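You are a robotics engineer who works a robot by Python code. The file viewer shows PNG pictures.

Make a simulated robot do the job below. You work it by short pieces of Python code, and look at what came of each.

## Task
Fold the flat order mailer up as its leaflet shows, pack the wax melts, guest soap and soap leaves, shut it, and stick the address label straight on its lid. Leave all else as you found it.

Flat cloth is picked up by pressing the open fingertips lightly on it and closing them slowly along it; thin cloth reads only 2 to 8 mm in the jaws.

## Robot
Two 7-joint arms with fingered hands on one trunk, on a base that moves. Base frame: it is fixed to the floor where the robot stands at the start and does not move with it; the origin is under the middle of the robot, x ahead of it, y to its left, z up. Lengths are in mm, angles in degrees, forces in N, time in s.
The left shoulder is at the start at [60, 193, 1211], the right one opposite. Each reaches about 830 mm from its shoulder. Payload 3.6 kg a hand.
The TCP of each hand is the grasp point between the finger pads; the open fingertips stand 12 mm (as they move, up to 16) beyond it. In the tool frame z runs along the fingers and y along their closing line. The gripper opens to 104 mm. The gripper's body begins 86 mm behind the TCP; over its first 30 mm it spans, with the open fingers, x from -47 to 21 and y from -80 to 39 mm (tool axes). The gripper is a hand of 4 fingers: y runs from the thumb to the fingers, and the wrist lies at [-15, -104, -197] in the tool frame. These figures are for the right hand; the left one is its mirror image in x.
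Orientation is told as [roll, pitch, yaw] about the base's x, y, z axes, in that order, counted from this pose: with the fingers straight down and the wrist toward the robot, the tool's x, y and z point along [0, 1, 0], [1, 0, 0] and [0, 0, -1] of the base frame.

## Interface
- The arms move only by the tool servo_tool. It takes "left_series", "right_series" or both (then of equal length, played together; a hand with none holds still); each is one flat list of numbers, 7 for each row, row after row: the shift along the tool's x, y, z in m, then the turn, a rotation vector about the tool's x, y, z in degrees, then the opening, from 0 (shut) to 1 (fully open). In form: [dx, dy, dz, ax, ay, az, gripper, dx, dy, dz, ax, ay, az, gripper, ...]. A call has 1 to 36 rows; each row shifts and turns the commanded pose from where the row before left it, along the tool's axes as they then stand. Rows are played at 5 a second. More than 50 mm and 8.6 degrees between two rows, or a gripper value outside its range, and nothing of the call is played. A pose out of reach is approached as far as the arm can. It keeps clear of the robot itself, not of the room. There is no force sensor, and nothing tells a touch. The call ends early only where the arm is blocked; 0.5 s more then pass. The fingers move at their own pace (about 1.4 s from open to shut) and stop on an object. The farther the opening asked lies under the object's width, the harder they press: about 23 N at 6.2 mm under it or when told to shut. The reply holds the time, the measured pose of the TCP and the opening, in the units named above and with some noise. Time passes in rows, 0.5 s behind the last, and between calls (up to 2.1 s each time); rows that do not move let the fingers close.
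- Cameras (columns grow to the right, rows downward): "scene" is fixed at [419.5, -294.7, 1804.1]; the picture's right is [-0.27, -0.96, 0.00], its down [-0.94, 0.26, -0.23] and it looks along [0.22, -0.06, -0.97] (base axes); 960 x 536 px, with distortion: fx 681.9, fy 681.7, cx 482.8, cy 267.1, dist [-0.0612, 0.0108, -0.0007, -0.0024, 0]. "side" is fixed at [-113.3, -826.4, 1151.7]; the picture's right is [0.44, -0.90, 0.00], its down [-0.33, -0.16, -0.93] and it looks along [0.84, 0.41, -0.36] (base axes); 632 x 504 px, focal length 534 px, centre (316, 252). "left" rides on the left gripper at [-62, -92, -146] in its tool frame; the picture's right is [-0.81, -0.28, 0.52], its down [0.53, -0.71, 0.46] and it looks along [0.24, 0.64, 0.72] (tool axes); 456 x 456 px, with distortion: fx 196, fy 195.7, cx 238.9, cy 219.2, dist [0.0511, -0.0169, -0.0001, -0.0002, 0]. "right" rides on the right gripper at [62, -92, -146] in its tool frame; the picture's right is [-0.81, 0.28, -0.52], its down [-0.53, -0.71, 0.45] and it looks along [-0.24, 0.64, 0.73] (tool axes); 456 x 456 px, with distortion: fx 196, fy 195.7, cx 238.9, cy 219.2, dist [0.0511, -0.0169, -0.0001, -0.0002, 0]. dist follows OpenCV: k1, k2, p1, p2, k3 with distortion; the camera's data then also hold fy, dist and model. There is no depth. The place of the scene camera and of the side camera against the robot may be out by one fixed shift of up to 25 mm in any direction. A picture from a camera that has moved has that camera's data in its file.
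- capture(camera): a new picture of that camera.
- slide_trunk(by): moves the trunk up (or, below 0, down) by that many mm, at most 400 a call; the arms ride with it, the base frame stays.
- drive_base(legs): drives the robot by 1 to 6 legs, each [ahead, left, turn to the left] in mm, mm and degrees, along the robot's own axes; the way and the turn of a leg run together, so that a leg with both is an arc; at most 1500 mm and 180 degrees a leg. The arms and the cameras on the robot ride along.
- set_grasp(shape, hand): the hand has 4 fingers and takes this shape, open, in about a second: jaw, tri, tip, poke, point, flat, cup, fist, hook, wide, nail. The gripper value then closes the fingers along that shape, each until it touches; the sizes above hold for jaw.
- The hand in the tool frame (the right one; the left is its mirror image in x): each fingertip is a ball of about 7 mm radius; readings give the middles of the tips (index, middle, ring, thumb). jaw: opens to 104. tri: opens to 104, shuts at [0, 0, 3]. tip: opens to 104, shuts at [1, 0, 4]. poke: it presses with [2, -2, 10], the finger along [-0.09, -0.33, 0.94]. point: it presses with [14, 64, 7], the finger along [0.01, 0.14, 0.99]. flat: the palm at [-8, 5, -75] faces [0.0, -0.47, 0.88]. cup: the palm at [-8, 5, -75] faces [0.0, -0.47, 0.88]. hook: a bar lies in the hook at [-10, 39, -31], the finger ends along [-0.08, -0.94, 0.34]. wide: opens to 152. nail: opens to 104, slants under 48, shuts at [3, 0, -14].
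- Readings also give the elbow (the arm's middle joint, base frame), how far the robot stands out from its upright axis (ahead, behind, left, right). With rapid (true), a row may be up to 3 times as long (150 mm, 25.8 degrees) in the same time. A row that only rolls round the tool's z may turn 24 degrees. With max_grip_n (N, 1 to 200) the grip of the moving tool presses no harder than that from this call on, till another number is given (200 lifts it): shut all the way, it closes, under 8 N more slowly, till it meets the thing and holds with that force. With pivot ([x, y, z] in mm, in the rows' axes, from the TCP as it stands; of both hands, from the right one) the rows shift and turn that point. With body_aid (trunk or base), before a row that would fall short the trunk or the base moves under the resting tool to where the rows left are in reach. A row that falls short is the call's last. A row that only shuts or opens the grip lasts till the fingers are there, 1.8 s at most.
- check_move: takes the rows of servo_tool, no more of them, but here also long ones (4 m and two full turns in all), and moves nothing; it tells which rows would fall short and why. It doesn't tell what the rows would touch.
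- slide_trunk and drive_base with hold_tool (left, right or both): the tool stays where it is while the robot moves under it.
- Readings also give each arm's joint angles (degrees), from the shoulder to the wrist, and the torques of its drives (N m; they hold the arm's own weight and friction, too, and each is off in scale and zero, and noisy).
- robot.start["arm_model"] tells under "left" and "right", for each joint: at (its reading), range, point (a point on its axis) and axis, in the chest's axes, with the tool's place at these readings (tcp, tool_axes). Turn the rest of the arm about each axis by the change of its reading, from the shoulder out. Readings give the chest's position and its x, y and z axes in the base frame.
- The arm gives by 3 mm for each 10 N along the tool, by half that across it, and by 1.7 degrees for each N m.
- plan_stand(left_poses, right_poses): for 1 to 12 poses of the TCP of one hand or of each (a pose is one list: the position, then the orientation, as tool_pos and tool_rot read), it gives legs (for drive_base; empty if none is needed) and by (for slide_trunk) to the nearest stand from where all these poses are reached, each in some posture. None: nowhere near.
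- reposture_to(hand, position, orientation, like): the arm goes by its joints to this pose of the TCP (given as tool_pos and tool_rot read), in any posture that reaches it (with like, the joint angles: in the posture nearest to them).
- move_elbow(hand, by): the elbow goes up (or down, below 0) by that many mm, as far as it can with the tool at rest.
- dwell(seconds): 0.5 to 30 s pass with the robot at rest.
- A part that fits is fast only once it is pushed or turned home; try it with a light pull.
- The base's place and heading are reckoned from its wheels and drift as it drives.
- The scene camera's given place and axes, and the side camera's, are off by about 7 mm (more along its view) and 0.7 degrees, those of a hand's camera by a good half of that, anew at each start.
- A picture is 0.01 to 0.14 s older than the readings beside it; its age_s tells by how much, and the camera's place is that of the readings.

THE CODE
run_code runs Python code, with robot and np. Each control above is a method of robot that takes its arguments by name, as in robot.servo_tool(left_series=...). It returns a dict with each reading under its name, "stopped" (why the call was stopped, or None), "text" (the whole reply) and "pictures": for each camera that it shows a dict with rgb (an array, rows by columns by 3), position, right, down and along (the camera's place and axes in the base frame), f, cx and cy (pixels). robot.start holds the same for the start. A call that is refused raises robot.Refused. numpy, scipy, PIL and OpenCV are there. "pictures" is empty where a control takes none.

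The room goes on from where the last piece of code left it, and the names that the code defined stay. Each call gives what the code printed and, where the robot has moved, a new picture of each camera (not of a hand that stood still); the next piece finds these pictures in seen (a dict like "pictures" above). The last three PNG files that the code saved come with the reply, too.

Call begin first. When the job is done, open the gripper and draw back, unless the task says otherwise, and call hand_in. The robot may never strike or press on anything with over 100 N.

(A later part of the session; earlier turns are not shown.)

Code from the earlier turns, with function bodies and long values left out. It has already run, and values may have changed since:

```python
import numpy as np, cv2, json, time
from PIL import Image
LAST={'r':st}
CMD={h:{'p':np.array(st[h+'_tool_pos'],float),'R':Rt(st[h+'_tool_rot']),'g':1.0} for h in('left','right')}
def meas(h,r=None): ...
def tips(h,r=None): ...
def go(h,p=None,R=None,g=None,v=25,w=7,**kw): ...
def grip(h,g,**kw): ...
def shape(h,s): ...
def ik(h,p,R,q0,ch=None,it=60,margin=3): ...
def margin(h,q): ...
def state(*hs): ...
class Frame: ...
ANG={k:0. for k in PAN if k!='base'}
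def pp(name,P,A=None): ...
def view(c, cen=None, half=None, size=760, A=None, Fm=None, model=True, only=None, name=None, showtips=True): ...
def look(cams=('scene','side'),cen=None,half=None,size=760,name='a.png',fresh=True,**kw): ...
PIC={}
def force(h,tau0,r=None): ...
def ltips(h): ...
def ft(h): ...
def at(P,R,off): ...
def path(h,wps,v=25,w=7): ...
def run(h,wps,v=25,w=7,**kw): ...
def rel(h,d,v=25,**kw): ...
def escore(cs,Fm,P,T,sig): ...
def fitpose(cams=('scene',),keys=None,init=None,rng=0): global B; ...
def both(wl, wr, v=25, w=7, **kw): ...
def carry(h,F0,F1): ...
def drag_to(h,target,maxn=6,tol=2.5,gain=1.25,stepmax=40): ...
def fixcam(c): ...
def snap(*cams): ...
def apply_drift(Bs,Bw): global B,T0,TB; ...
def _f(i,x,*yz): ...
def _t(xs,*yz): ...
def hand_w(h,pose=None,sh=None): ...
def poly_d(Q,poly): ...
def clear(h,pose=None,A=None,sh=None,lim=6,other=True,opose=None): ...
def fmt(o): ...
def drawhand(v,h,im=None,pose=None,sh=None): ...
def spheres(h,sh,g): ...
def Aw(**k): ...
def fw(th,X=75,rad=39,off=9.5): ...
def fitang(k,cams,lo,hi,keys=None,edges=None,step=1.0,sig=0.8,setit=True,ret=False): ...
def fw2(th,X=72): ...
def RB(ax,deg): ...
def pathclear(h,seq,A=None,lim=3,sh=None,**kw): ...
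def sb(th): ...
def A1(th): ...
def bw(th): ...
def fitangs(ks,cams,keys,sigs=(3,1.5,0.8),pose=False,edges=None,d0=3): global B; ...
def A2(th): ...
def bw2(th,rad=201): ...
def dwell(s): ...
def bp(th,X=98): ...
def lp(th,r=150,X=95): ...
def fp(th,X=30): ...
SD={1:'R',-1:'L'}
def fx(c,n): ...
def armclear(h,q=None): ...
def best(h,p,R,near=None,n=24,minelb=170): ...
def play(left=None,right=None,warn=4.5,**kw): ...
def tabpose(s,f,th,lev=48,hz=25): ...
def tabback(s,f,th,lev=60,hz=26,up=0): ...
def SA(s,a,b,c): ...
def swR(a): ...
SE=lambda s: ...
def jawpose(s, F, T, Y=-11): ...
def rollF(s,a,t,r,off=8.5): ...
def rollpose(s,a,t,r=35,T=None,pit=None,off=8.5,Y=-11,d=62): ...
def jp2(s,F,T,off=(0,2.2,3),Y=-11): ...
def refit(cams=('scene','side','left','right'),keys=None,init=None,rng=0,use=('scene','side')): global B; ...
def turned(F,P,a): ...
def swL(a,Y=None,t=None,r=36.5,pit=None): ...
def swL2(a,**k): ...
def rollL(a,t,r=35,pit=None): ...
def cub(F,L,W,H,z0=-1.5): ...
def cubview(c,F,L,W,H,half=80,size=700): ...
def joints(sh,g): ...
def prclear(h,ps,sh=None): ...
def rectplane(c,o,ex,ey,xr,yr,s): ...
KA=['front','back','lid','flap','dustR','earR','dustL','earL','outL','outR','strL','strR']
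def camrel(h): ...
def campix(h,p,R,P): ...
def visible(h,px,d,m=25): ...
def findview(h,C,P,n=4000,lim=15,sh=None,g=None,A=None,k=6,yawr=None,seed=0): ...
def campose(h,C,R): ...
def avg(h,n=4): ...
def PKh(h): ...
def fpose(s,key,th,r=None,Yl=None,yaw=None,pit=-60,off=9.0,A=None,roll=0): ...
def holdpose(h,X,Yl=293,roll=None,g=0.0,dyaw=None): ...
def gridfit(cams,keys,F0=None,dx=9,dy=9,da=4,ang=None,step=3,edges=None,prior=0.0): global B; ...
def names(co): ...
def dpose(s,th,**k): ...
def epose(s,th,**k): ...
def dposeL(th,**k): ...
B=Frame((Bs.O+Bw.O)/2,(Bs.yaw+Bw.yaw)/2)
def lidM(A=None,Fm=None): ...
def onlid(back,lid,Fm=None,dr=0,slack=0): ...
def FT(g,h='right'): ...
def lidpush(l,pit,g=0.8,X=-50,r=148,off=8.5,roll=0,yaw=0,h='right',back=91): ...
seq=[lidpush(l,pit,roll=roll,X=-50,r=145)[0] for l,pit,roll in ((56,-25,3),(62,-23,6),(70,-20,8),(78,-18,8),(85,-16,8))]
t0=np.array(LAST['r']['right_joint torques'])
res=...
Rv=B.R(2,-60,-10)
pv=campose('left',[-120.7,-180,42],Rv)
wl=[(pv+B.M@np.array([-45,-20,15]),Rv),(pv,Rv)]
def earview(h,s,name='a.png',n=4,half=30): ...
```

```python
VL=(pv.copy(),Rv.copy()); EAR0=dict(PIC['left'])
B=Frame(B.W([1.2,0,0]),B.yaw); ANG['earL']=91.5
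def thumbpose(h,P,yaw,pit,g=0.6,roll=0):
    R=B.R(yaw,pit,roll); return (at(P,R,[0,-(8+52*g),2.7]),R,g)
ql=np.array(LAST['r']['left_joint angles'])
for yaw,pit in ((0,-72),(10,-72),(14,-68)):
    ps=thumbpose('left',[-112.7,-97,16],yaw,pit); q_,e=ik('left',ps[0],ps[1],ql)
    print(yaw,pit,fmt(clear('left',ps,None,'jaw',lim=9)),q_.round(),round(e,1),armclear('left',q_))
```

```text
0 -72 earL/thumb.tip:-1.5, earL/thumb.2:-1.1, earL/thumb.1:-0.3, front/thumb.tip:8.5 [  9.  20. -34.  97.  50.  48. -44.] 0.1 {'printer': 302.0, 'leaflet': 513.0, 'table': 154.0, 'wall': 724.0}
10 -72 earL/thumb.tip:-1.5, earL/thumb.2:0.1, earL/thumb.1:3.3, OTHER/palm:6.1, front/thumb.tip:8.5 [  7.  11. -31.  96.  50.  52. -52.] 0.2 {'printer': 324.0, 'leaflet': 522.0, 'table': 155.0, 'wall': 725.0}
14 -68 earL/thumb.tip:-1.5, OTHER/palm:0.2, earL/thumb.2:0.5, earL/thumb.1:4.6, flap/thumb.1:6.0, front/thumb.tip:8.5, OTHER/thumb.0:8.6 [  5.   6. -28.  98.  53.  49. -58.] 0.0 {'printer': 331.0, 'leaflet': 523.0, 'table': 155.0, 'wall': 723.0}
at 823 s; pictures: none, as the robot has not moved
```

```python
tp=lambda X,Y=-97,z=16: thumbpose('left',[X,Y,z],6,-72)
out_l=(B.W([-190,-175,60]),B.R(0,-68))
wl=[(VL[0]+B.M@np.array([-30,-60,10]),None),out_l]
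print(pathclear('left',path('left',wl),lim=12))
run('left',wl,v=20)
shape('left','jaw'); grip('left',0.6); print(ft('left'))
wl=[tp(-125,-160),tp(-106.5,-140),tp(-106.5)]
print(pathclear('left',path('left',wl),lim=8))
run('left',wl[:1],v=15); run('left',wl[1:],v=8)
c=avg('left',3); NU0=c
look(('left','right'),cen=[-115,-100,25],half=40,name='a.png',fresh=False)
print(ltips('left')[3]); state()
```

```text
[[ -5.6  37.6   3.8]
 [ 11.   38.7   3.5]
 [ 27.3  38.7   0.3]
 [  0.  -38.3   3.4]]
earL/thumb.tip:4.7, earL/thumb.2:5.8, OTHER/palm:5.9
[-104.9  -96.5   18.5]
left [458.1, -455.1, 839.0] [-0.7, -72.2, -12.6] err [ 0.2 -1.8  1.8] w 62.9 q [7.6, 13.2, -31.8, 96.0, 48.9, 50.2, -48.4] elb [70.4, -183.2, 902.9]
right [415.9, -495.0, 827.7] [8.0, -16.4, -18.4] err [-1.4 -0.   2.8] w 82.8 q [62.0, 21.5, -86.0, 118.8, -14.7, -91.4, 90.7] elb [165.0, -762.3, 964.9]
at 832 s; pictures: scene, left, side, a.png
```

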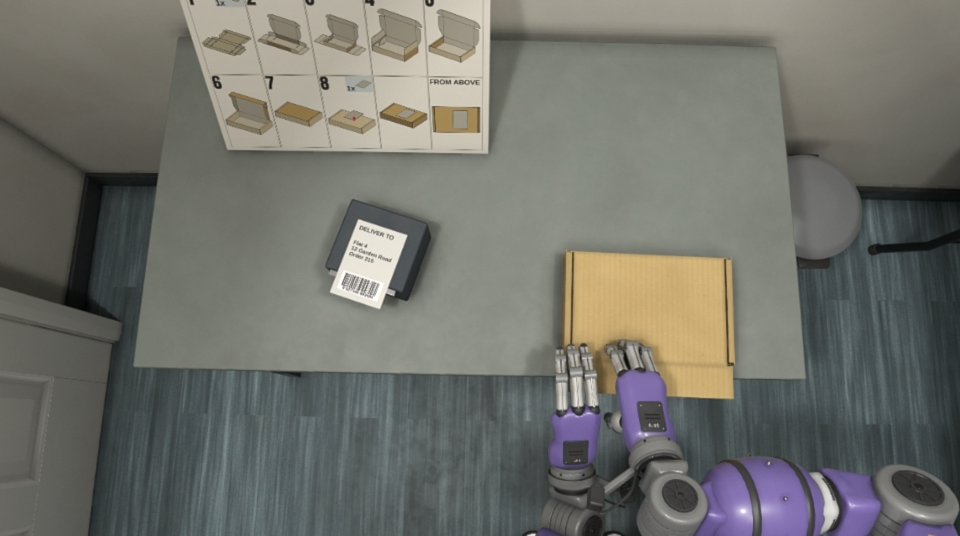

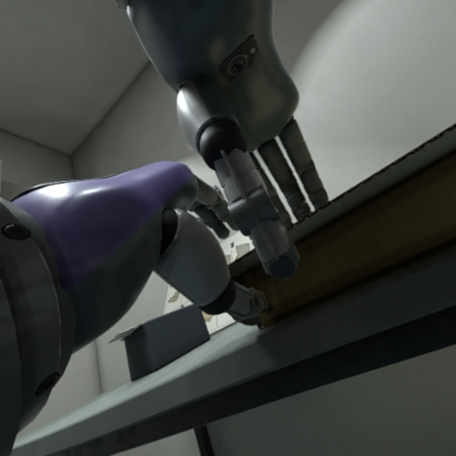

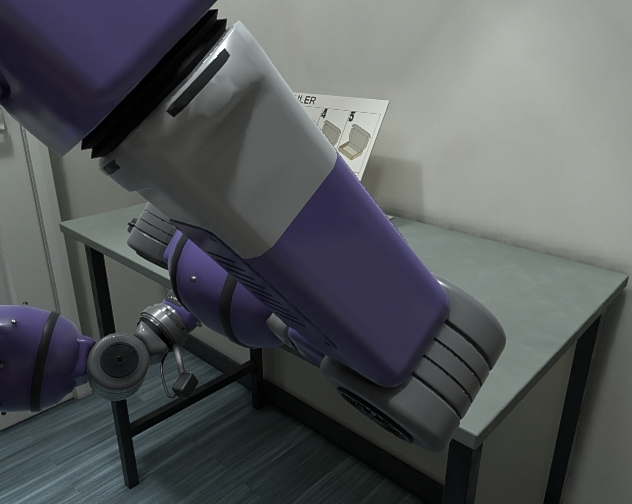

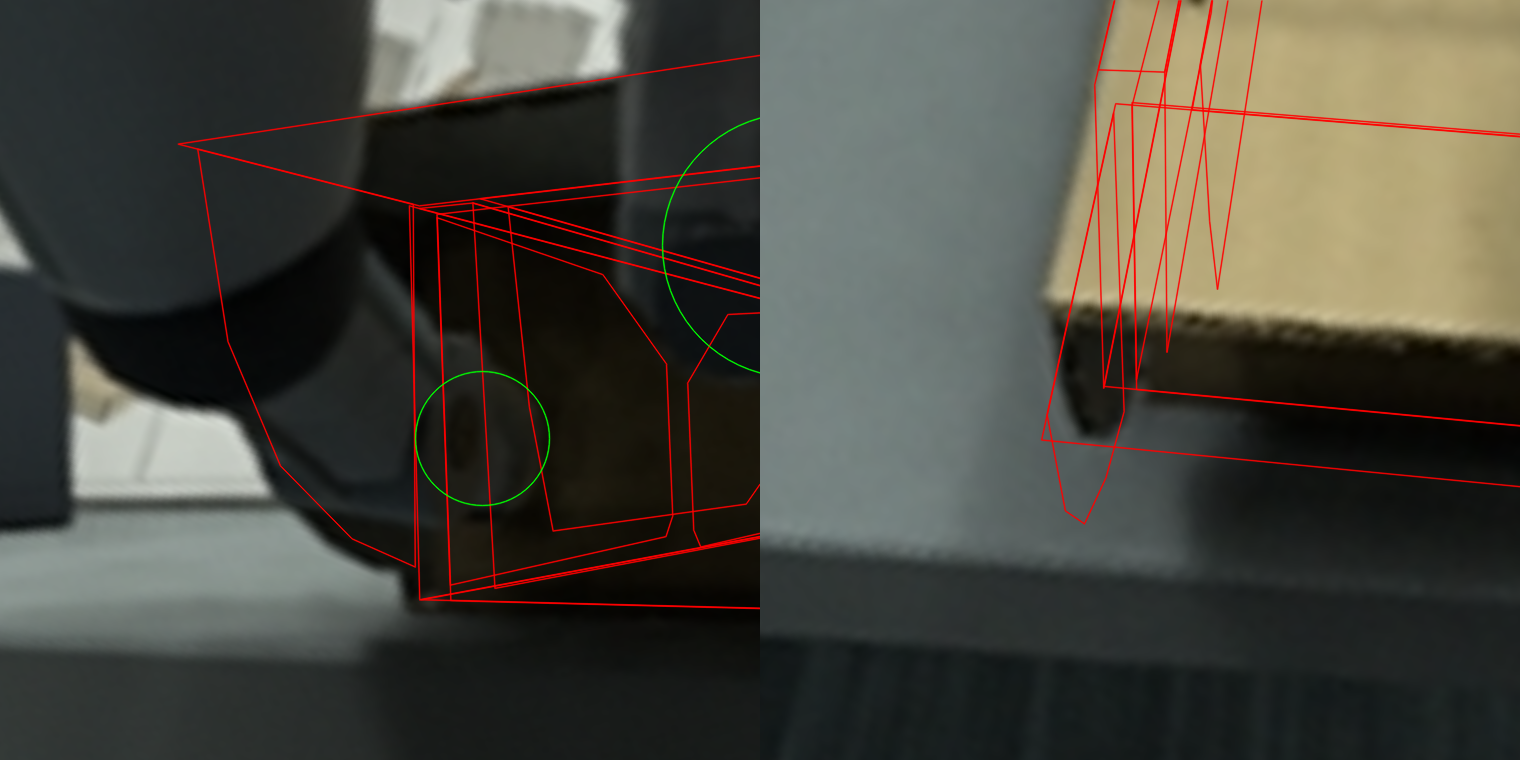

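```python
avg('right',3)
def enh(im,p=97,gam=0.55):
    im=im.astype(float); return np.clip(255*(im/max(np.percentile(im,p),1))**gam,0,255).astype(np.uint8)
Image.fromarray(np.hstack([enh(view(PIC[n],[-118,-95,15],28,700,model=False,showtips=False)['im'],90) for n in ('left','right')])).save('a.png')
```

```text
at 832 s; pictures: a.png
```

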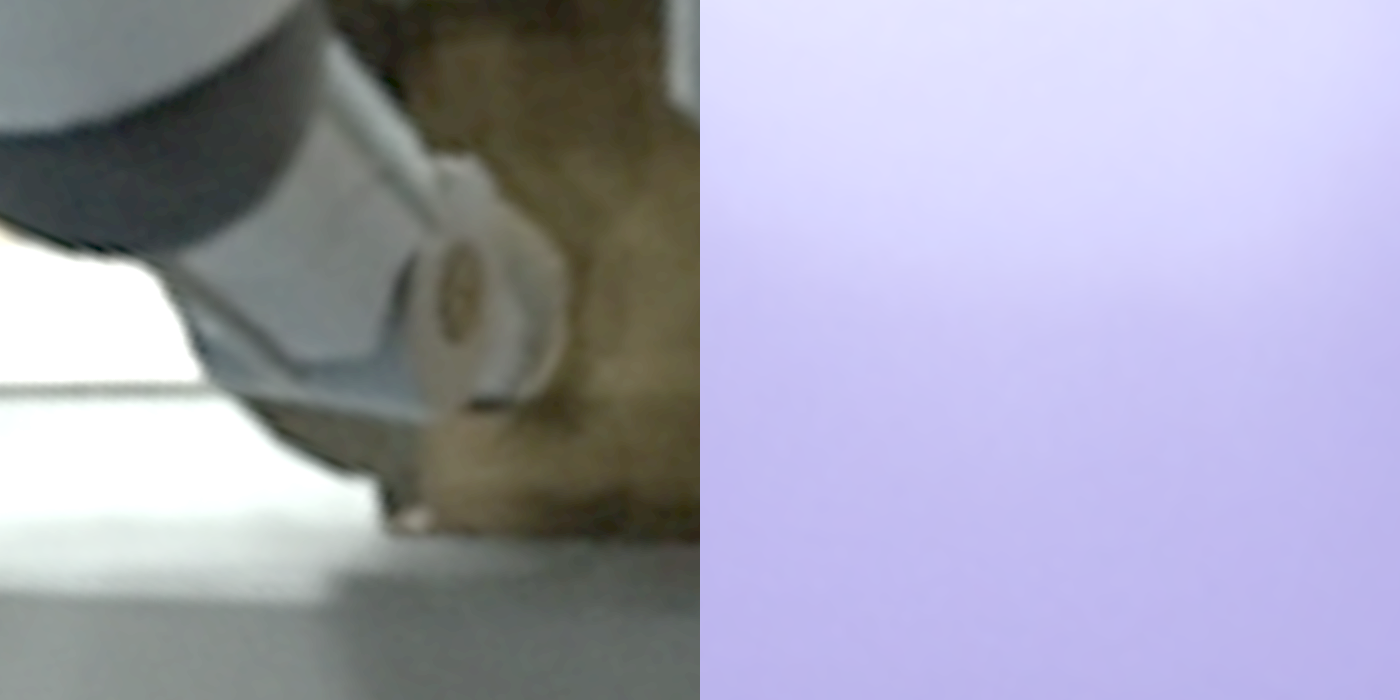

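```python
def mtip(h,i,n=3):
    v=[]
    for _ in range(n): dwell(0.5); v.append(B.L(meas(h)[0]+meas(h)[1]@np.array([0,-38.6,3.0])) if i==3 else ltips(h)[i])
    return np.mean(v,0)
Rv2=B.R(6,-72); pv2=campose('left',[-121.2,-182,24],Rv2)
print(fmt(clear('left',(pv2,Rv2,0.6),lim=20)),campix('left',pv2,Rv2,B.W([[-121,-79,0],[-121,-79,47],[-121,-127,47]]))[0])
def toview():
    run('left',[tp(-106.5)],v=3); run('left',[tp(-106.5,-142)],v=10)
    run('left',[(pv2+B.M@np.array([0,-125,0]),Rv2),(pv2,Rv2)],v=20)
def tonudge(X):
    run('left',[(pv2+B.M@np.array([0,-125,0]),Rv2),tp(-106.5,-142)],v=20); run('left',[tp(-106.5)],v=8); nudge(X)
def nudge(X):
    run('left',[tp(X)],v=1.2); print('thumb',mtip('left',3))
nudge(-111.8)
toview()
earview('left',-1)
```

```text
table/thumb.tip:19.1 [[388.8 305.3]
 [320.7 211.8]
 [299.  181.5]]
thumb [-110.5  -95.1   17. ]
cam at [-119.5 -180.3   24. ]
at 840 s; pictures: scene, left, side, a.png
```

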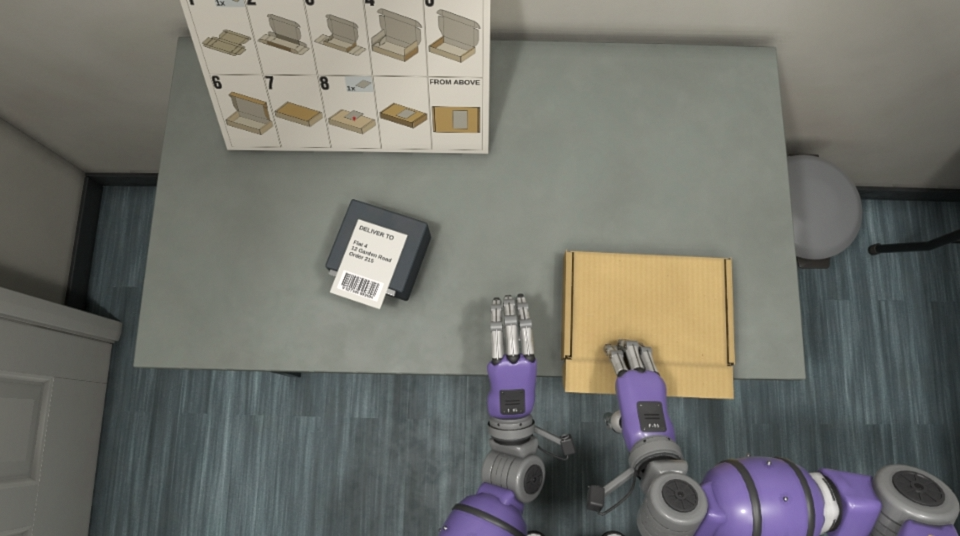

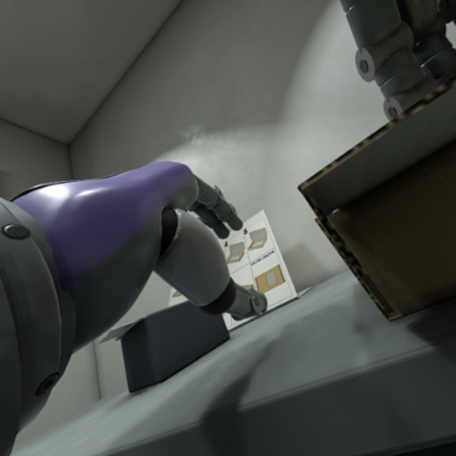

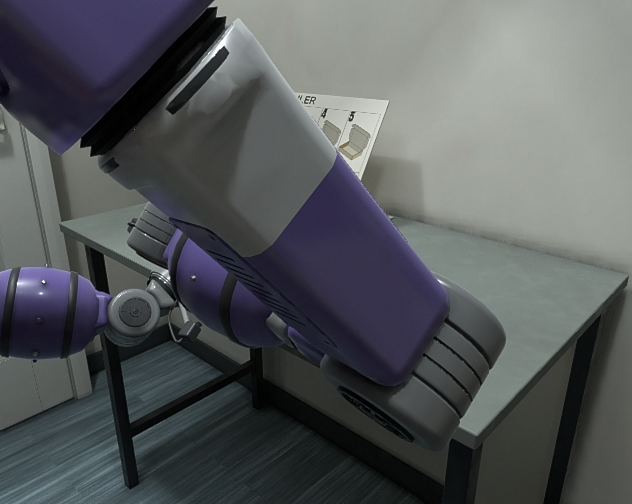

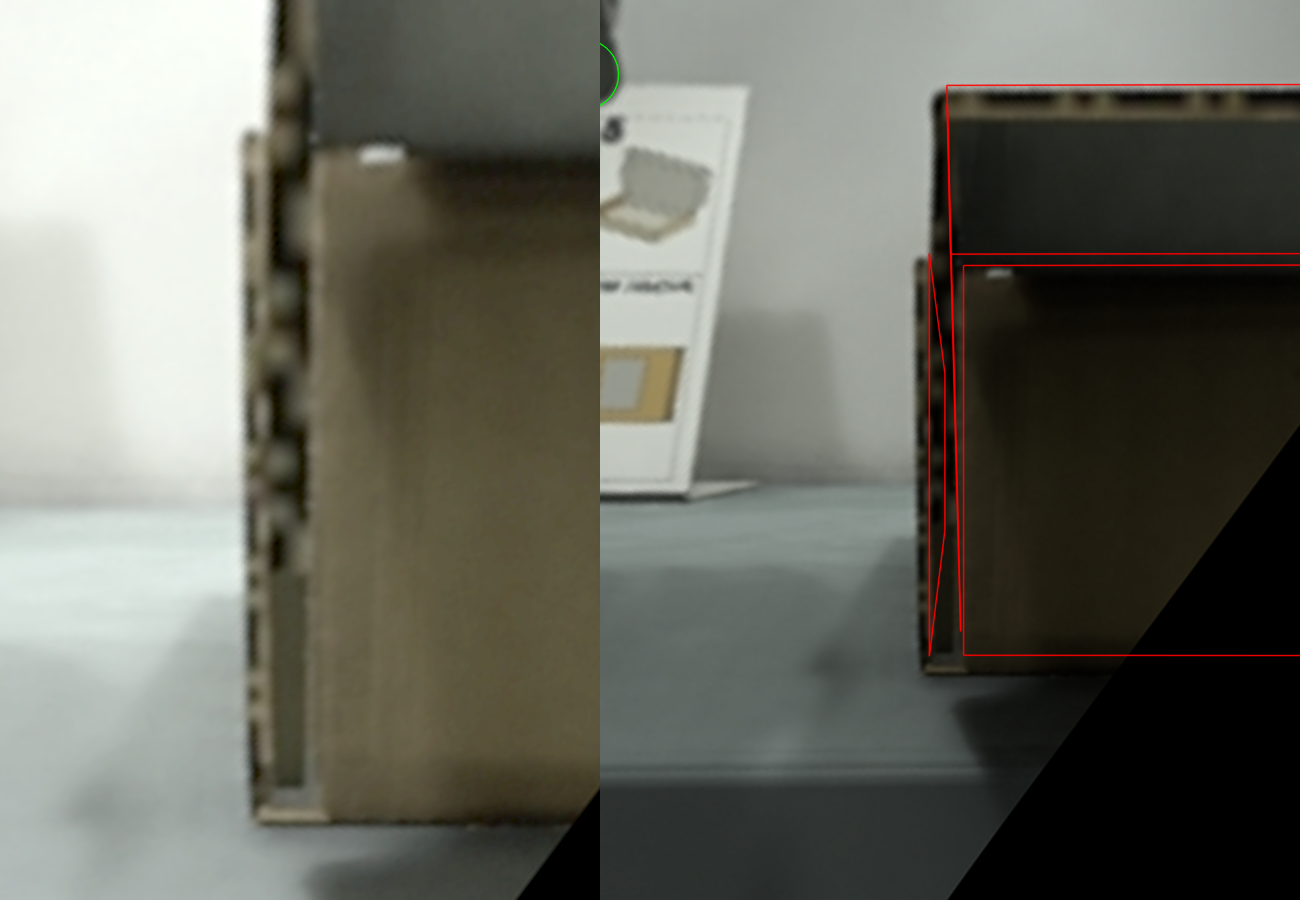

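```python
ANG['earL']=89.2
Rh=B.R(-85,0.5); ph=B.W([-58,2,47.5+11])
print(fmt(clear('left',(ph,Rh,0.6),lim=14)))
wl=[(B.W([-205,-30,95]),B.R(-15,-55)),(B.W([-190,10,120]),B.R(-55,-25)),(B.W([-110,5,95]),B.R(-80,-5)),(ph+np.array([0,0,10]),Rh)]
print(pathclear('left',path('left',wl),lim=10))
run('left',wl,v=20,w=6)
t1=np.array(LAST['r']['left_joint torques'])
go('left',ph+np.array([0,0,-4.5]),v=3)
print(force('left',t1)@B.M,ltips('left')); state()
```

```text
lid/middle.tip:-1.8, lid/index.tip:-1.3, lid/thumb.tip:-0.1, lid/ring.tip:2.1, lid/middle.2:3.6, lid/index.2:4.4, lid/ring.2:7.1, lid/thumb.2:7.2
lid/middle.tip:8.2, lid/index.tip:8.7, lid/thumb.tip:9.9
  [left off by [ 2.6 -1.4  3.7] mm, 0.6 deg; joint 6 margin 42]
[ 1.7  0.  -6.1] [[-18.2  -2.2  53.1]
 [-19.9  15.4  53.4]
 [-19.3  31.4  57.5]
 [-93.8  -2.7  55.7]]
left [524.4, -531.2, 840.8] [0.3, 0.1, -103.7] err [-2.1 -2.   3.7] w 62.2 q [73.5, 25.1, -52.1, 77.2, 79.1, -72.5, -53.3] elb [374.2, -213.3, 1026.9]
right [414.7, -494.4, 827.8] [8.1, -16.3, -18.3] err [-2.6  0.6  2.9] w 82.8 q [61.9, 21.5, -86.1, 118.6, -14.7, -91.1, 90.8] elb [164.5, -758.8, 965.9]
at 846 s; pictures: scene, left, side
```

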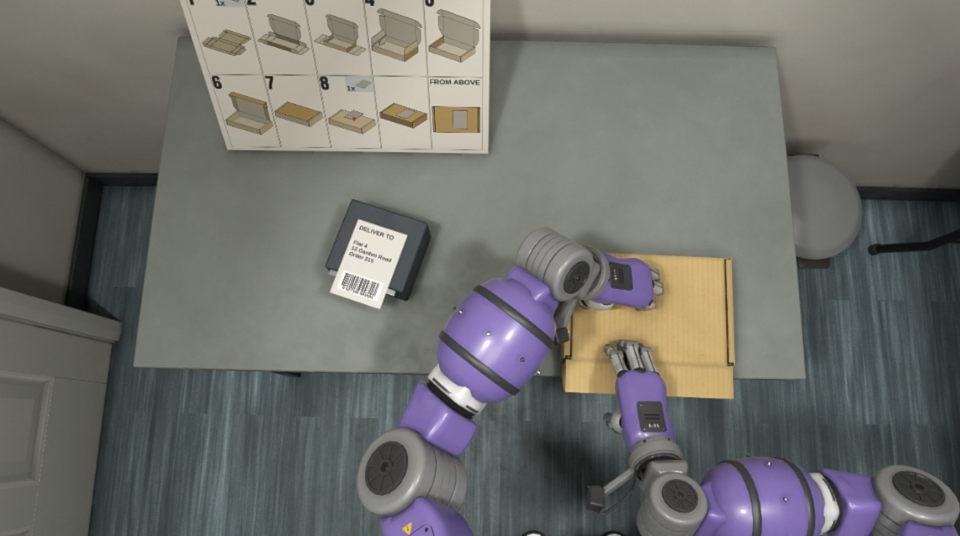

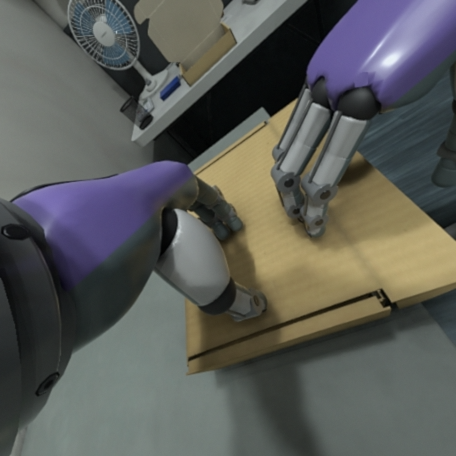

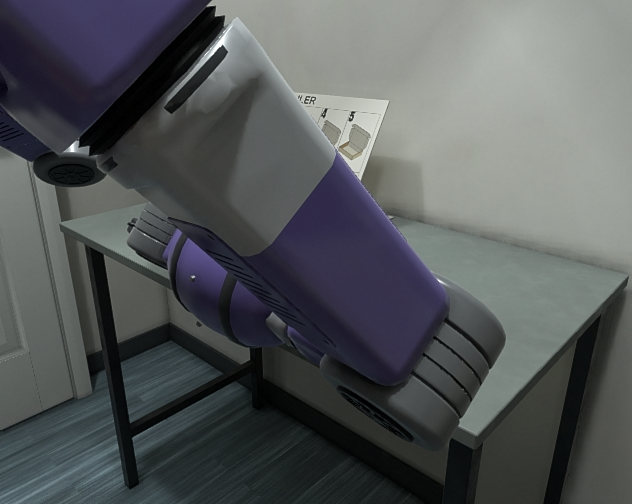

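```python
rel('left',[0,0,-1.5],v=2)
Rv3=B.R(-6,-72); pv3=campose('right',[121.2,-182,24],Rv3)
print(B.L(pv3),fmt(clear('right',(pv3,Rv3,0.6),lim=20)),campix('right',pv3,Rv3,B.W([[121,-79,0],[121,-79,47],[121,-127,47]]))[0])
wr=[(CMD['right']['p']+B.M@np.array([0,-4,25]),None,None,8),(B.W([60,-130,100]),B.R(0,-30,5),0.6),(B.W([190,-110,95]),B.R(-3,-58,0),0.6),(pv3,Rv3,0.6)]
print(pathclear('right',path('right',wr)[2:],lim=10))
run('right',wr,v=20,w=6)
earview('right',1)
state()
```

```text
[left off by [ 2.8 -1.3  5. ] mm, 0.6 deg; joint 6 margin 43]
[201.1 -20.5  63.3] table/thumb.tip:19.0 [[ 88.  306.2]
 [156.  212.1]
 [177.7 181.7]]

cam at [ 119.7 -181.    25.9]
left [524.7, -530.7, 840.6] [0.3, -0.1, -103.9] err [-1.8 -1.5  5. ] w 60.5 q [73.3, 25.2, -52.0, 77.2, 79.2, -72.3, -53.7] elb [372.5, -211.3, 1028.8]
right [421.6, -765.5, 846.7] [1.6, -71.9, -26.2] err [0.4 1.5 0.4] w 64.2 q [56.5, 45.3, -95.5, 94.7, -75.6, -93.3, 128.5] elb [76.9, -853.6, 999.4]
at 852 s; pictures: scene, right, side, a.png
```

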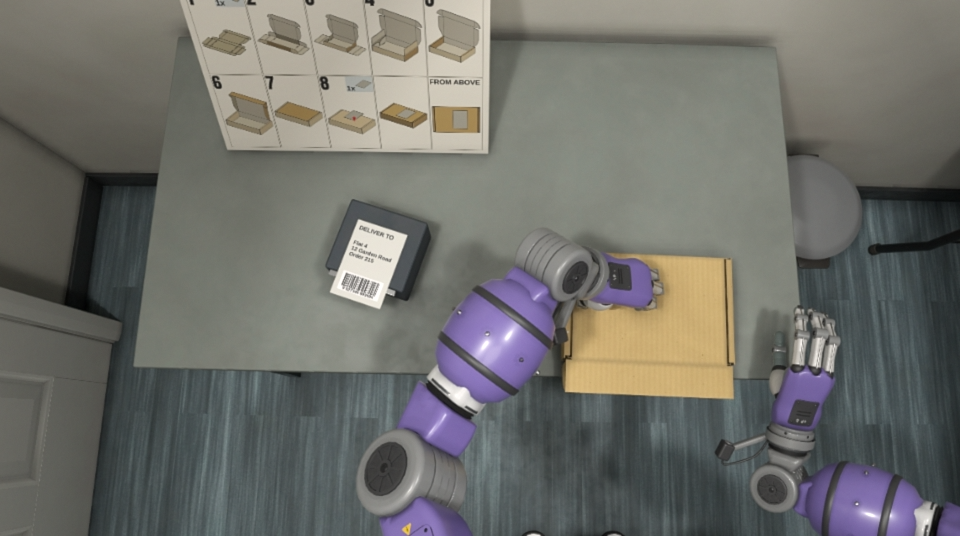

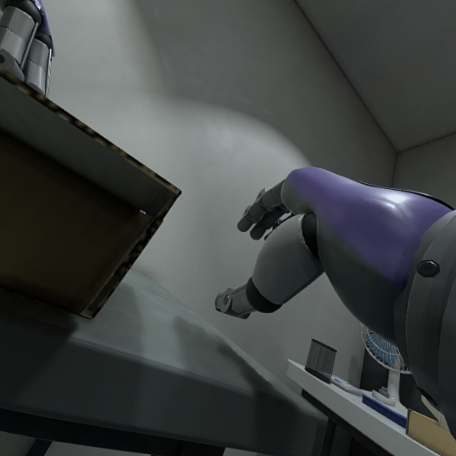

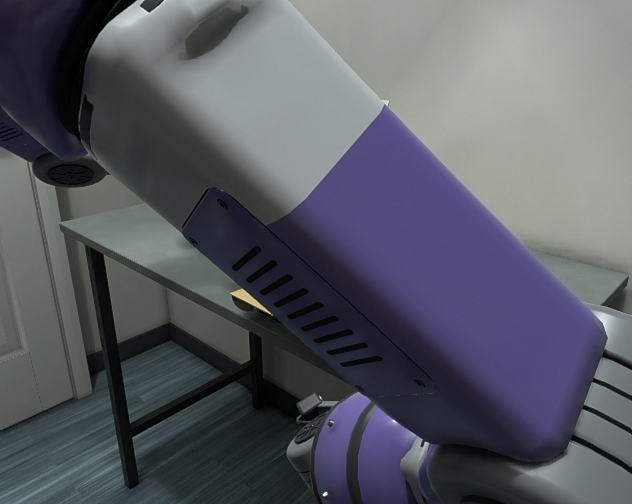

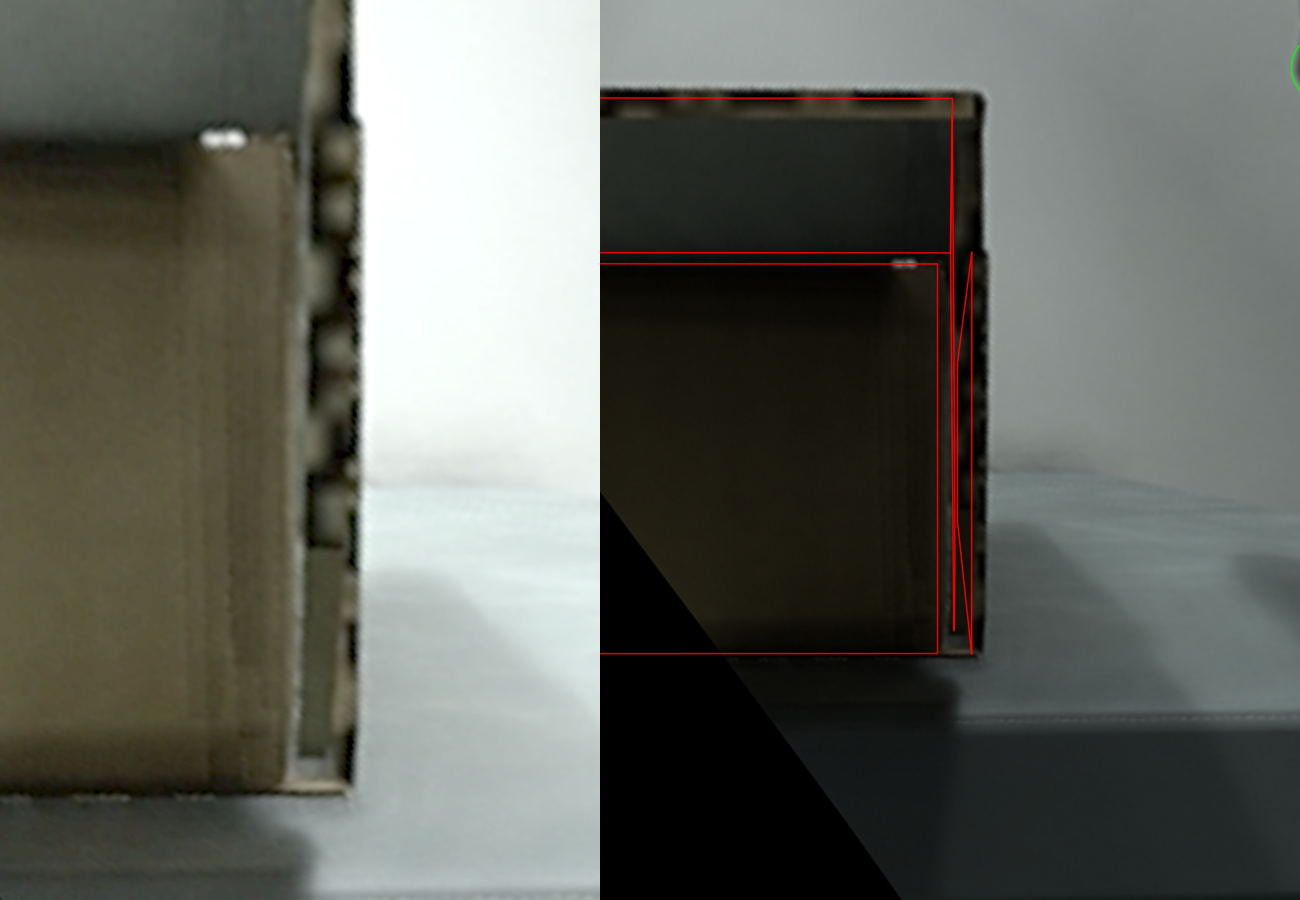

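```python
ANG.update(earR=89.6,lid=89.3)
def flappush(ph_,X=15,r=34,off=8.5,g=0.6,roll=6,pit=None):
    A=Aw(flap=ph_); R=B.R(0,np.interp(ph_,[0,45,90],[-22,-42,-66]) if pit is None else pit,roll)
    return (at(pp('flap',(X,285+r,-off),A),R,FT(g)),R,g),A
for a in (0,30,60,90):
    ps,A=flappush(a); print(a,B.L(ps[0]).round(),fmt(clear('right',ps,A,lim=7)))
ps,_=flappush(0)
wr=[(B.W([190,-110,95]),B.R(-3,-58,0),0.6),(B.W([90,-150,85]),B.R(0,-32,5),0.6),(ps[0]+np.array([0,0,15]),ps[1])]
print(pathclear('right',path('right',wr),lim=10))
run('right',wr,v=20,w=6)
t0=np.array(LAST['r']['right_joint torques'])
for a in (0,7,13,19,26):
    run('right',[flappush(a)[0]],v=3 if a else 6,w=2)
    print(a,'F',force('right',t0)@B.M,'tip',ltips('right')[1],'want',pp('flap',(23,319,-8.5),Aw(flap=a)))
ANG['flap']=20
PIC.update(snap('scene','side','left','right'))
fitang('flap',('left','right','side'),0,35,keys=['flap','earL','earR'])
look(('left','right'),cen=[-115,-90,30],half=55,name='a.png',fresh=False)
```

```text
0 [  13. -152.   44.] flap/middle.tip:-1.2, flap/index.tip:0.4, flap/ring.tip:0.9, flap/middle.2:5.6, flap/index.2:6.1
30 [  13. -148.   18.] flap/middle.tip:-1.4, flap/index.tip:0.7, flap/ring.tip:0.9, flap/middle.2:4.4, flap/ring.2:6.2, flap/index.2:6.5
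60 [  13. -133.   -5.] flap/middle.tip:-1.4, flap/ring.tip:0.8, flap/index.tip:0.9, flap/middle.2:3.0, flap/ring.2:4.9, flap/index.2:6.3
90 [  13. -109.  -21.] flap/middle.tip:-1.4, front/middle.tip:0.6, flap/ring.tip:0.7, flap/index.tip:1.0, flap/middle.2:1.5, front/ring.tip:2.7, front/index.tip:3.0, front/middle.2:3.4

0 F [ 0.8 -1.6 -0. ] tip [  23.4 -115.9   54.5] want [  23.  -115.2   54.8]
7 F [ 0.1 -0.7 -2.4] tip [  24.7 -116.9   51.4] want [  23.  -115.9   50.6]
13 F [-2.5 -0.8 -5. ] tip [  24.  -117.4   49.3] want [  23.  -116.2   46.9]
19 F [-1.6 -1.4 -5.8] tip [  23.2 -117.7   44. ] want [  23.  -116.    43.2]
  [right off by [-1.5 -2.6  3.9] mm, 0.6 deg; joint 6 margin 23]
26 F [-2.6 -1.9 -6.6] tip [  22.5 -117.9   41.8] want [  23.  -115.4   39. ]
flap = 19.0  by cam: [('left', 21.0, 0.41), ('right', 17.0, 0.4), ('side', 31.0, 0.04)]
at 861 s; pictures: scene, right, side, a.png
```

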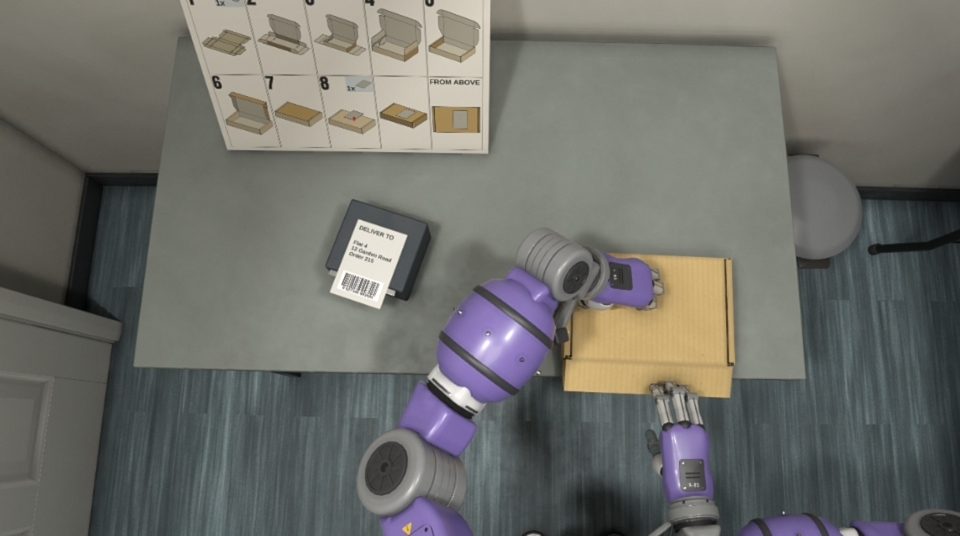

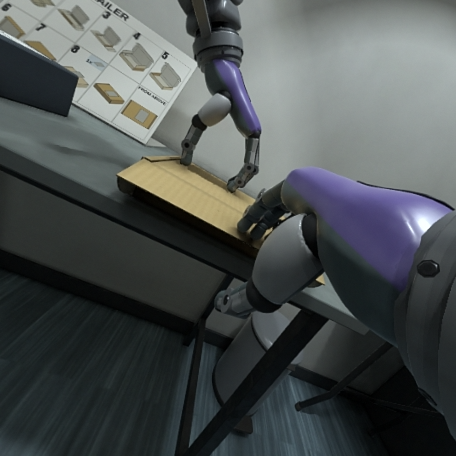

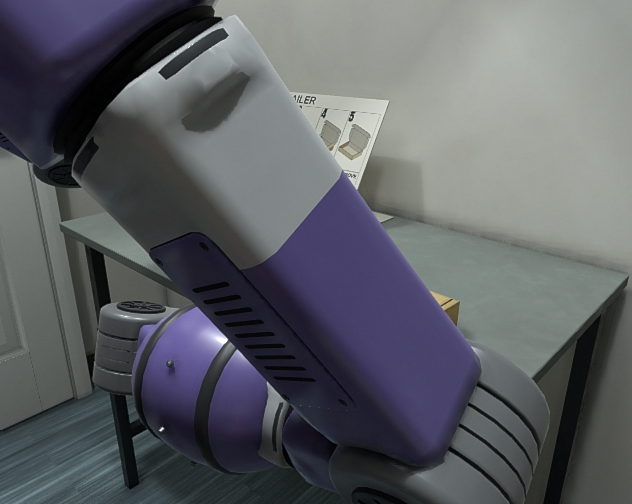

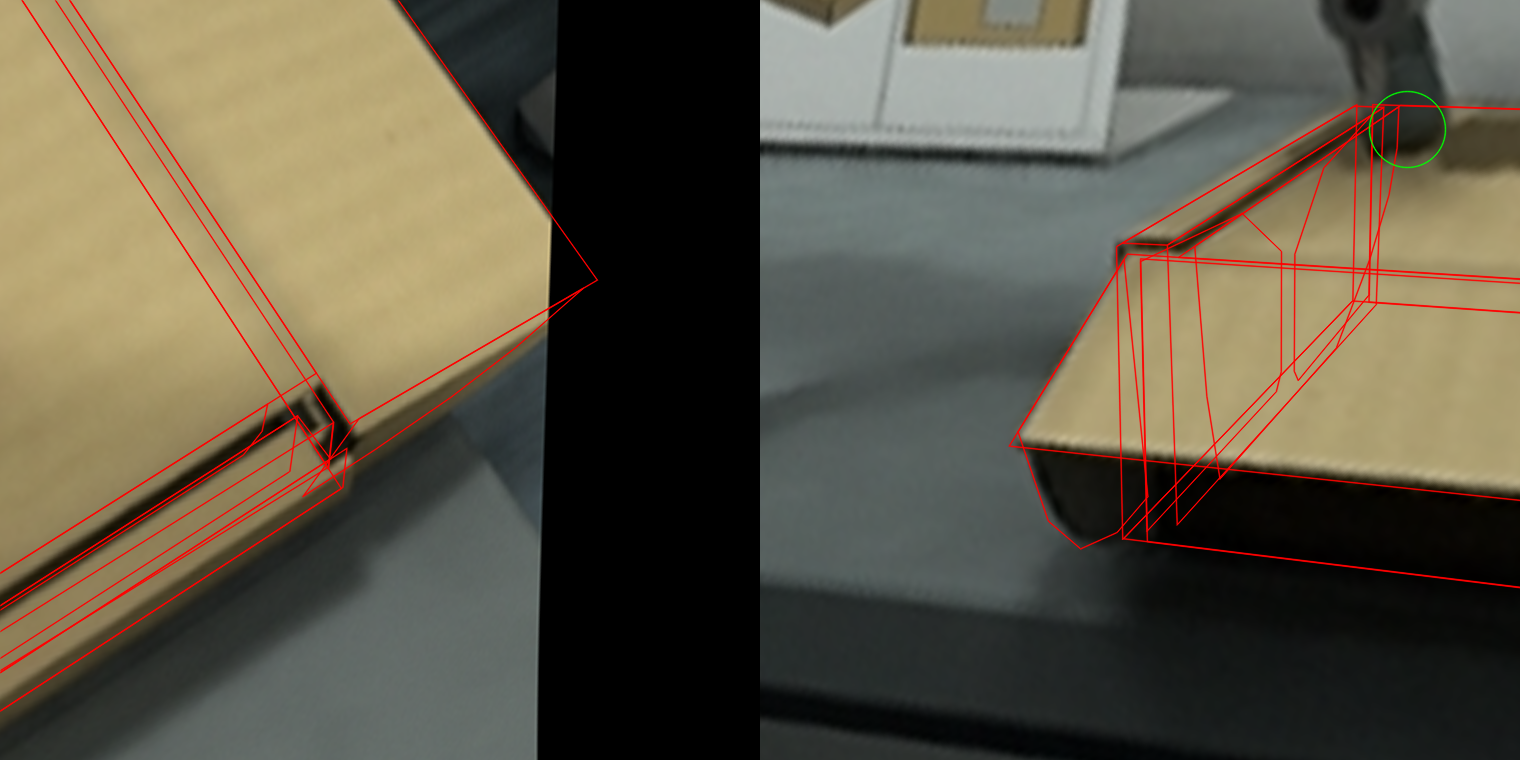

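```python
for a in (35,45,55,63):
    run('right',[flappush(a,r=32)[0]],v=3,w=2.5)
    print(a,'F',force('right',t0)@B.M,'tip',ltips('right')[1],'want',pp('flap',(23,317,-8.5),Aw(flap=a)))
PIC.update(snap('scene','side','left','right'))
fitang('flap',('left','right','scene'),35,70,keys=['flap'])
look(('left','right'),cen=[-115,-90,30],half=55,name='a.png',fresh=False)
look(('scene','side'),cen=[115,-85,30],half=55,name='b.png',fresh=False,model=False)
state()
```

```text
35 F [-1.1 -0.4 -6.7] tip [  22.6 -115.    37.5] want [  23.  -112.2   34.9]
45 F [-1.7  1.3 -5.7] tip [  23.5 -112.1   30.8] want [  23.  -109.7   29.7]
  [right off by [-0.5 -3.7  2.8] mm, 0.4 deg; joint 6 margin 23]
55 F [-3.   3.  -5.8] tip [  22.6 -110.4   28.5] want [  23.  -106.3   25. ]
  [right off by [-0.9 -5.1  3.5] mm, 0.3 deg; joint 6 margin 22]
63 F [-3.5  4.9 -7.1] tip [  23.1 -107.9   24.5] want [  23.  -103.1   21.7]
flap = 52.0  by cam: [('left', 52.0, 0.73), ('right', 52.0, 0.63), ('scene', 54.0, 0.76)]
left [526.1, -530.6, 840.4] [0.4, -0.1, -103.7] err [-0.4 -1.4  4.8] w 61.0 q [73.6, 25.2, -51.9, 77.4, 79.0, -72.2, -53.3] elb [375.6, -211.1, 1024.6]
right [374.0, -550.9, 780.9] [6.4, -51.8, -19.2] err [-4.5  2.5  3.5] w 64.3 q [50.9, 26.7, -103.5, 101.1, -67.2, -93.1, 113.4] elb [99.7, -770.0, 939.0]
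at 865 s; pictures: scene, right, side, a.png, b.png
```

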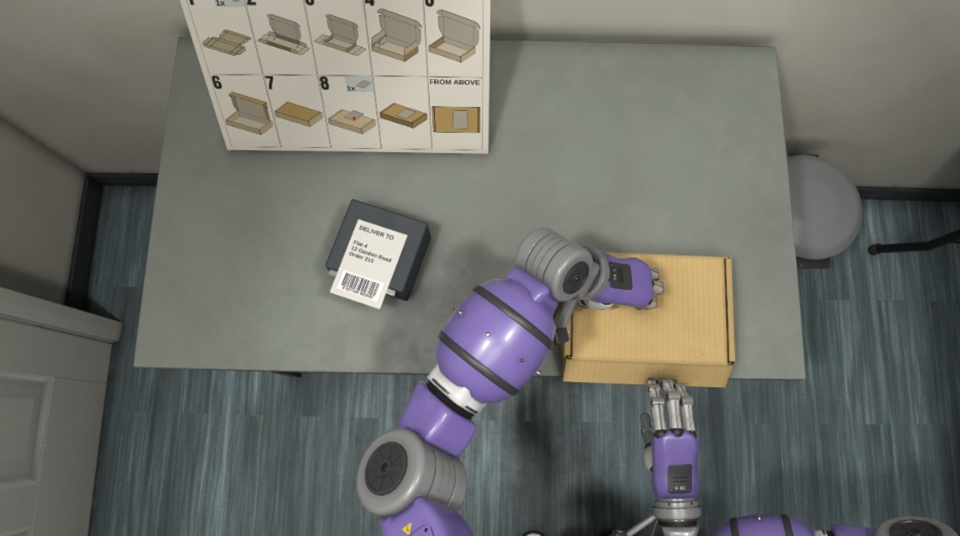

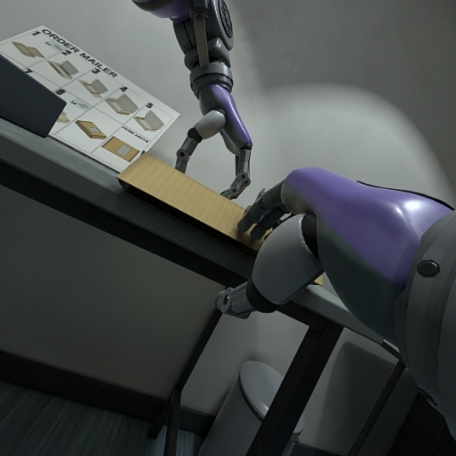

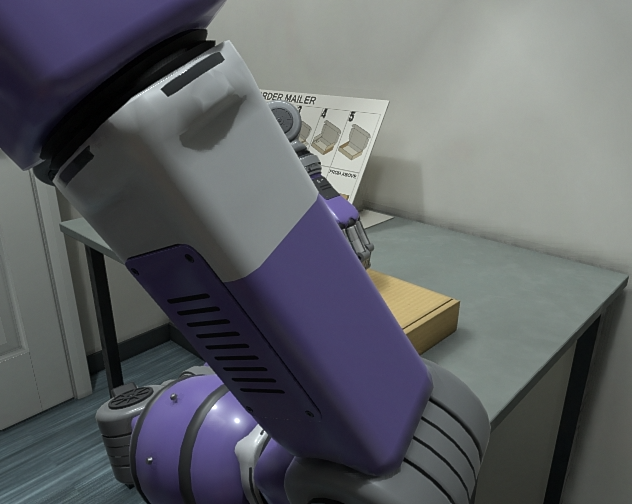

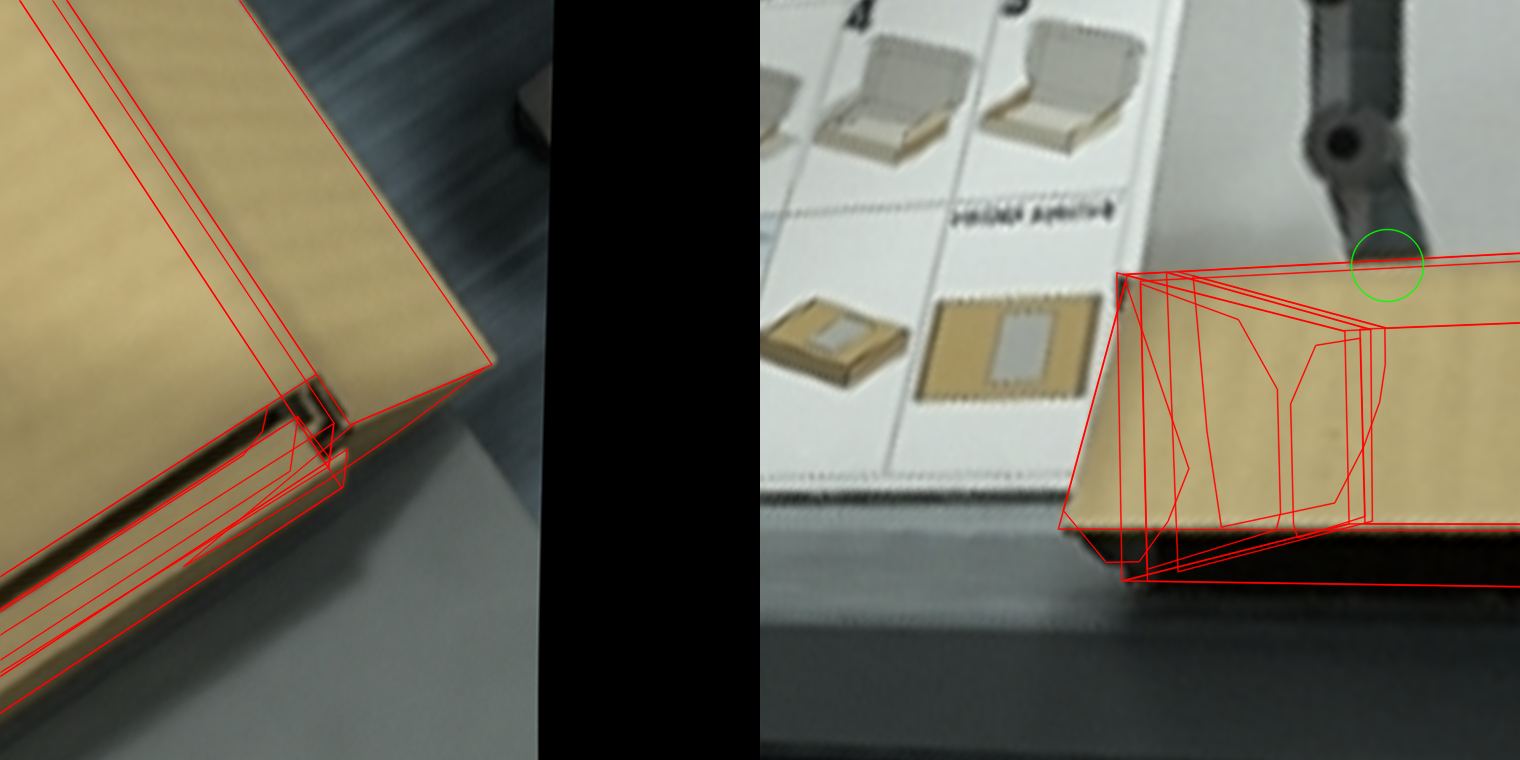

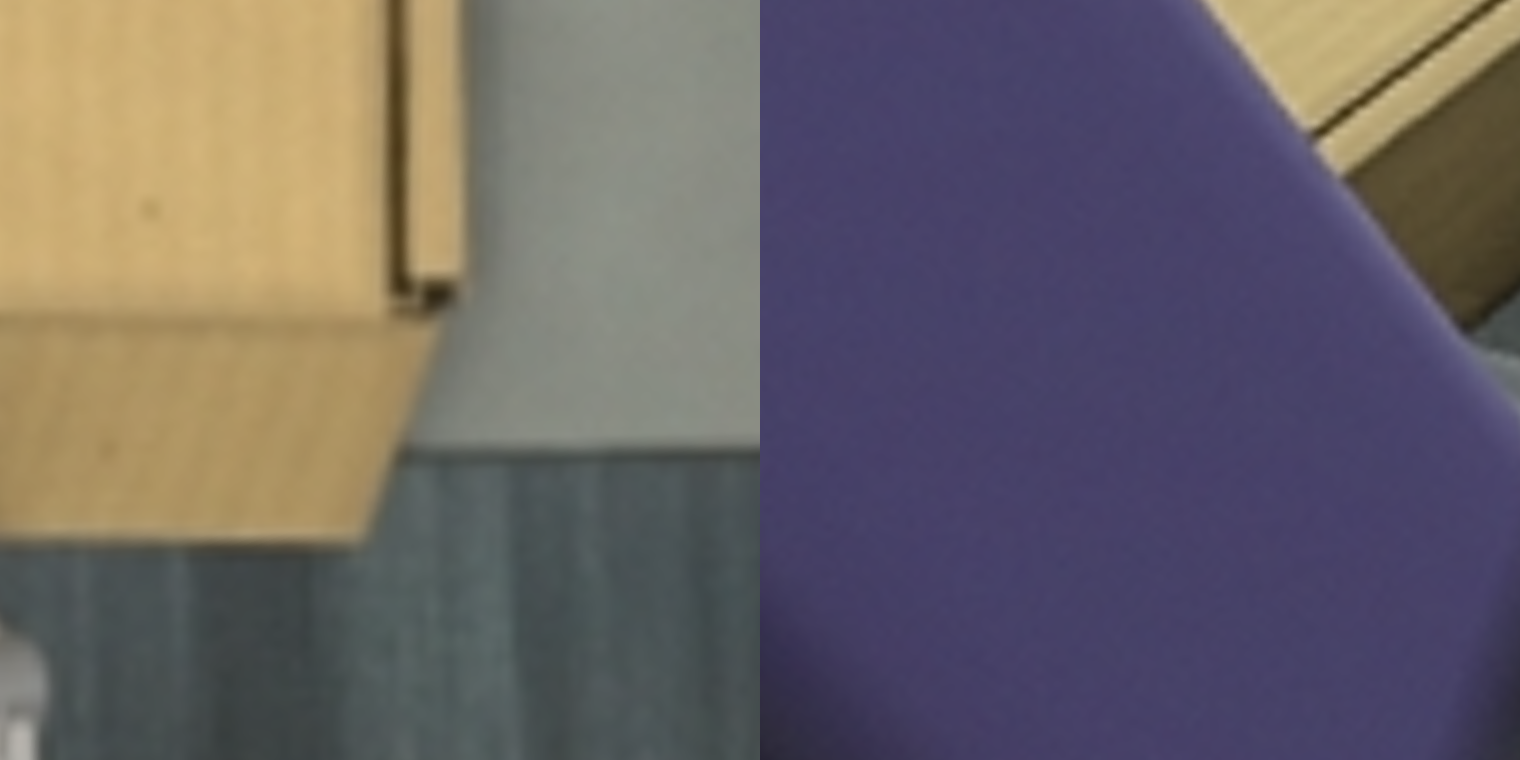

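```python
import inspect
state()
print(ANG)
```

```text
left [526.1, -530.6, 840.4] [0.4, -0.1, -103.7] err [-0.4 -1.4  4.8] w 61.0 q [73.6, 25.2, -51.9, 77.4, 79.0, -72.2, -53.3] elb [375.6, -211.1, 1024.6]
right [374.0, -550.9, 780.9] [6.4, -51.8, -19.2] err [-4.5  2.5  3.5] w 64.3 q [50.9, 26.7, -103.5, 101.1, -67.2, -93.1, 113.4] elb [99.7, -770.0, 939.0]
{'front': 88.9, 'back': 91, 'lid': 89.3, 'flap': 52.0, 'tfR': 91.2, 'tbR': 90.9, 'outR': 90, 'strR': 90, 'inR': 90, 'dustR': 92.5, 'earR': 89.6, 'tfL': 91, 'tbL': 91, 'outL': 90, 'strL': 90, 'inL': 90, 'dustL': 93, 'earL': 89.2}
at 865 s; pictures: none, as the robot has not moved
```

```python
for a in (69,76):
    run('right',[flappush(a,r=31)[0]],v=3,w=2.5)
    print(a,'F',force('right',t0).round(1), 'tips',[B.L(t).round(1).tolist() for t in tips('right')] if callable(tips) else '')
look(('scene','side','left','right'),cen=[0,-80,25],half=170,size=640)
```

```text
[right off by [ 0.2 -5.7  1.7] mm, 0.6 deg; joint 6 margin 21]
69 F [ 6.   1.5 -6.9] tips [[7.1, -106.5, 23.4], [24.8, -105.2, 22.6], [39.9, -107.4, 23.9], [13.0, -151.0, -40.0]]
  [right off by [-0.2 -4.8  2.4] mm, 0.5 deg; joint 6 margin 20]
76 F [ 5.9  1.9 -6.9] tips [[6.6, -102.3, 21.8], [24.4, -100.9, 21.1], [39.4, -103.3, 22.3], [12.6, -142.6, -44.3]]
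at 867 s; pictures: scene, right, side, a.png
```

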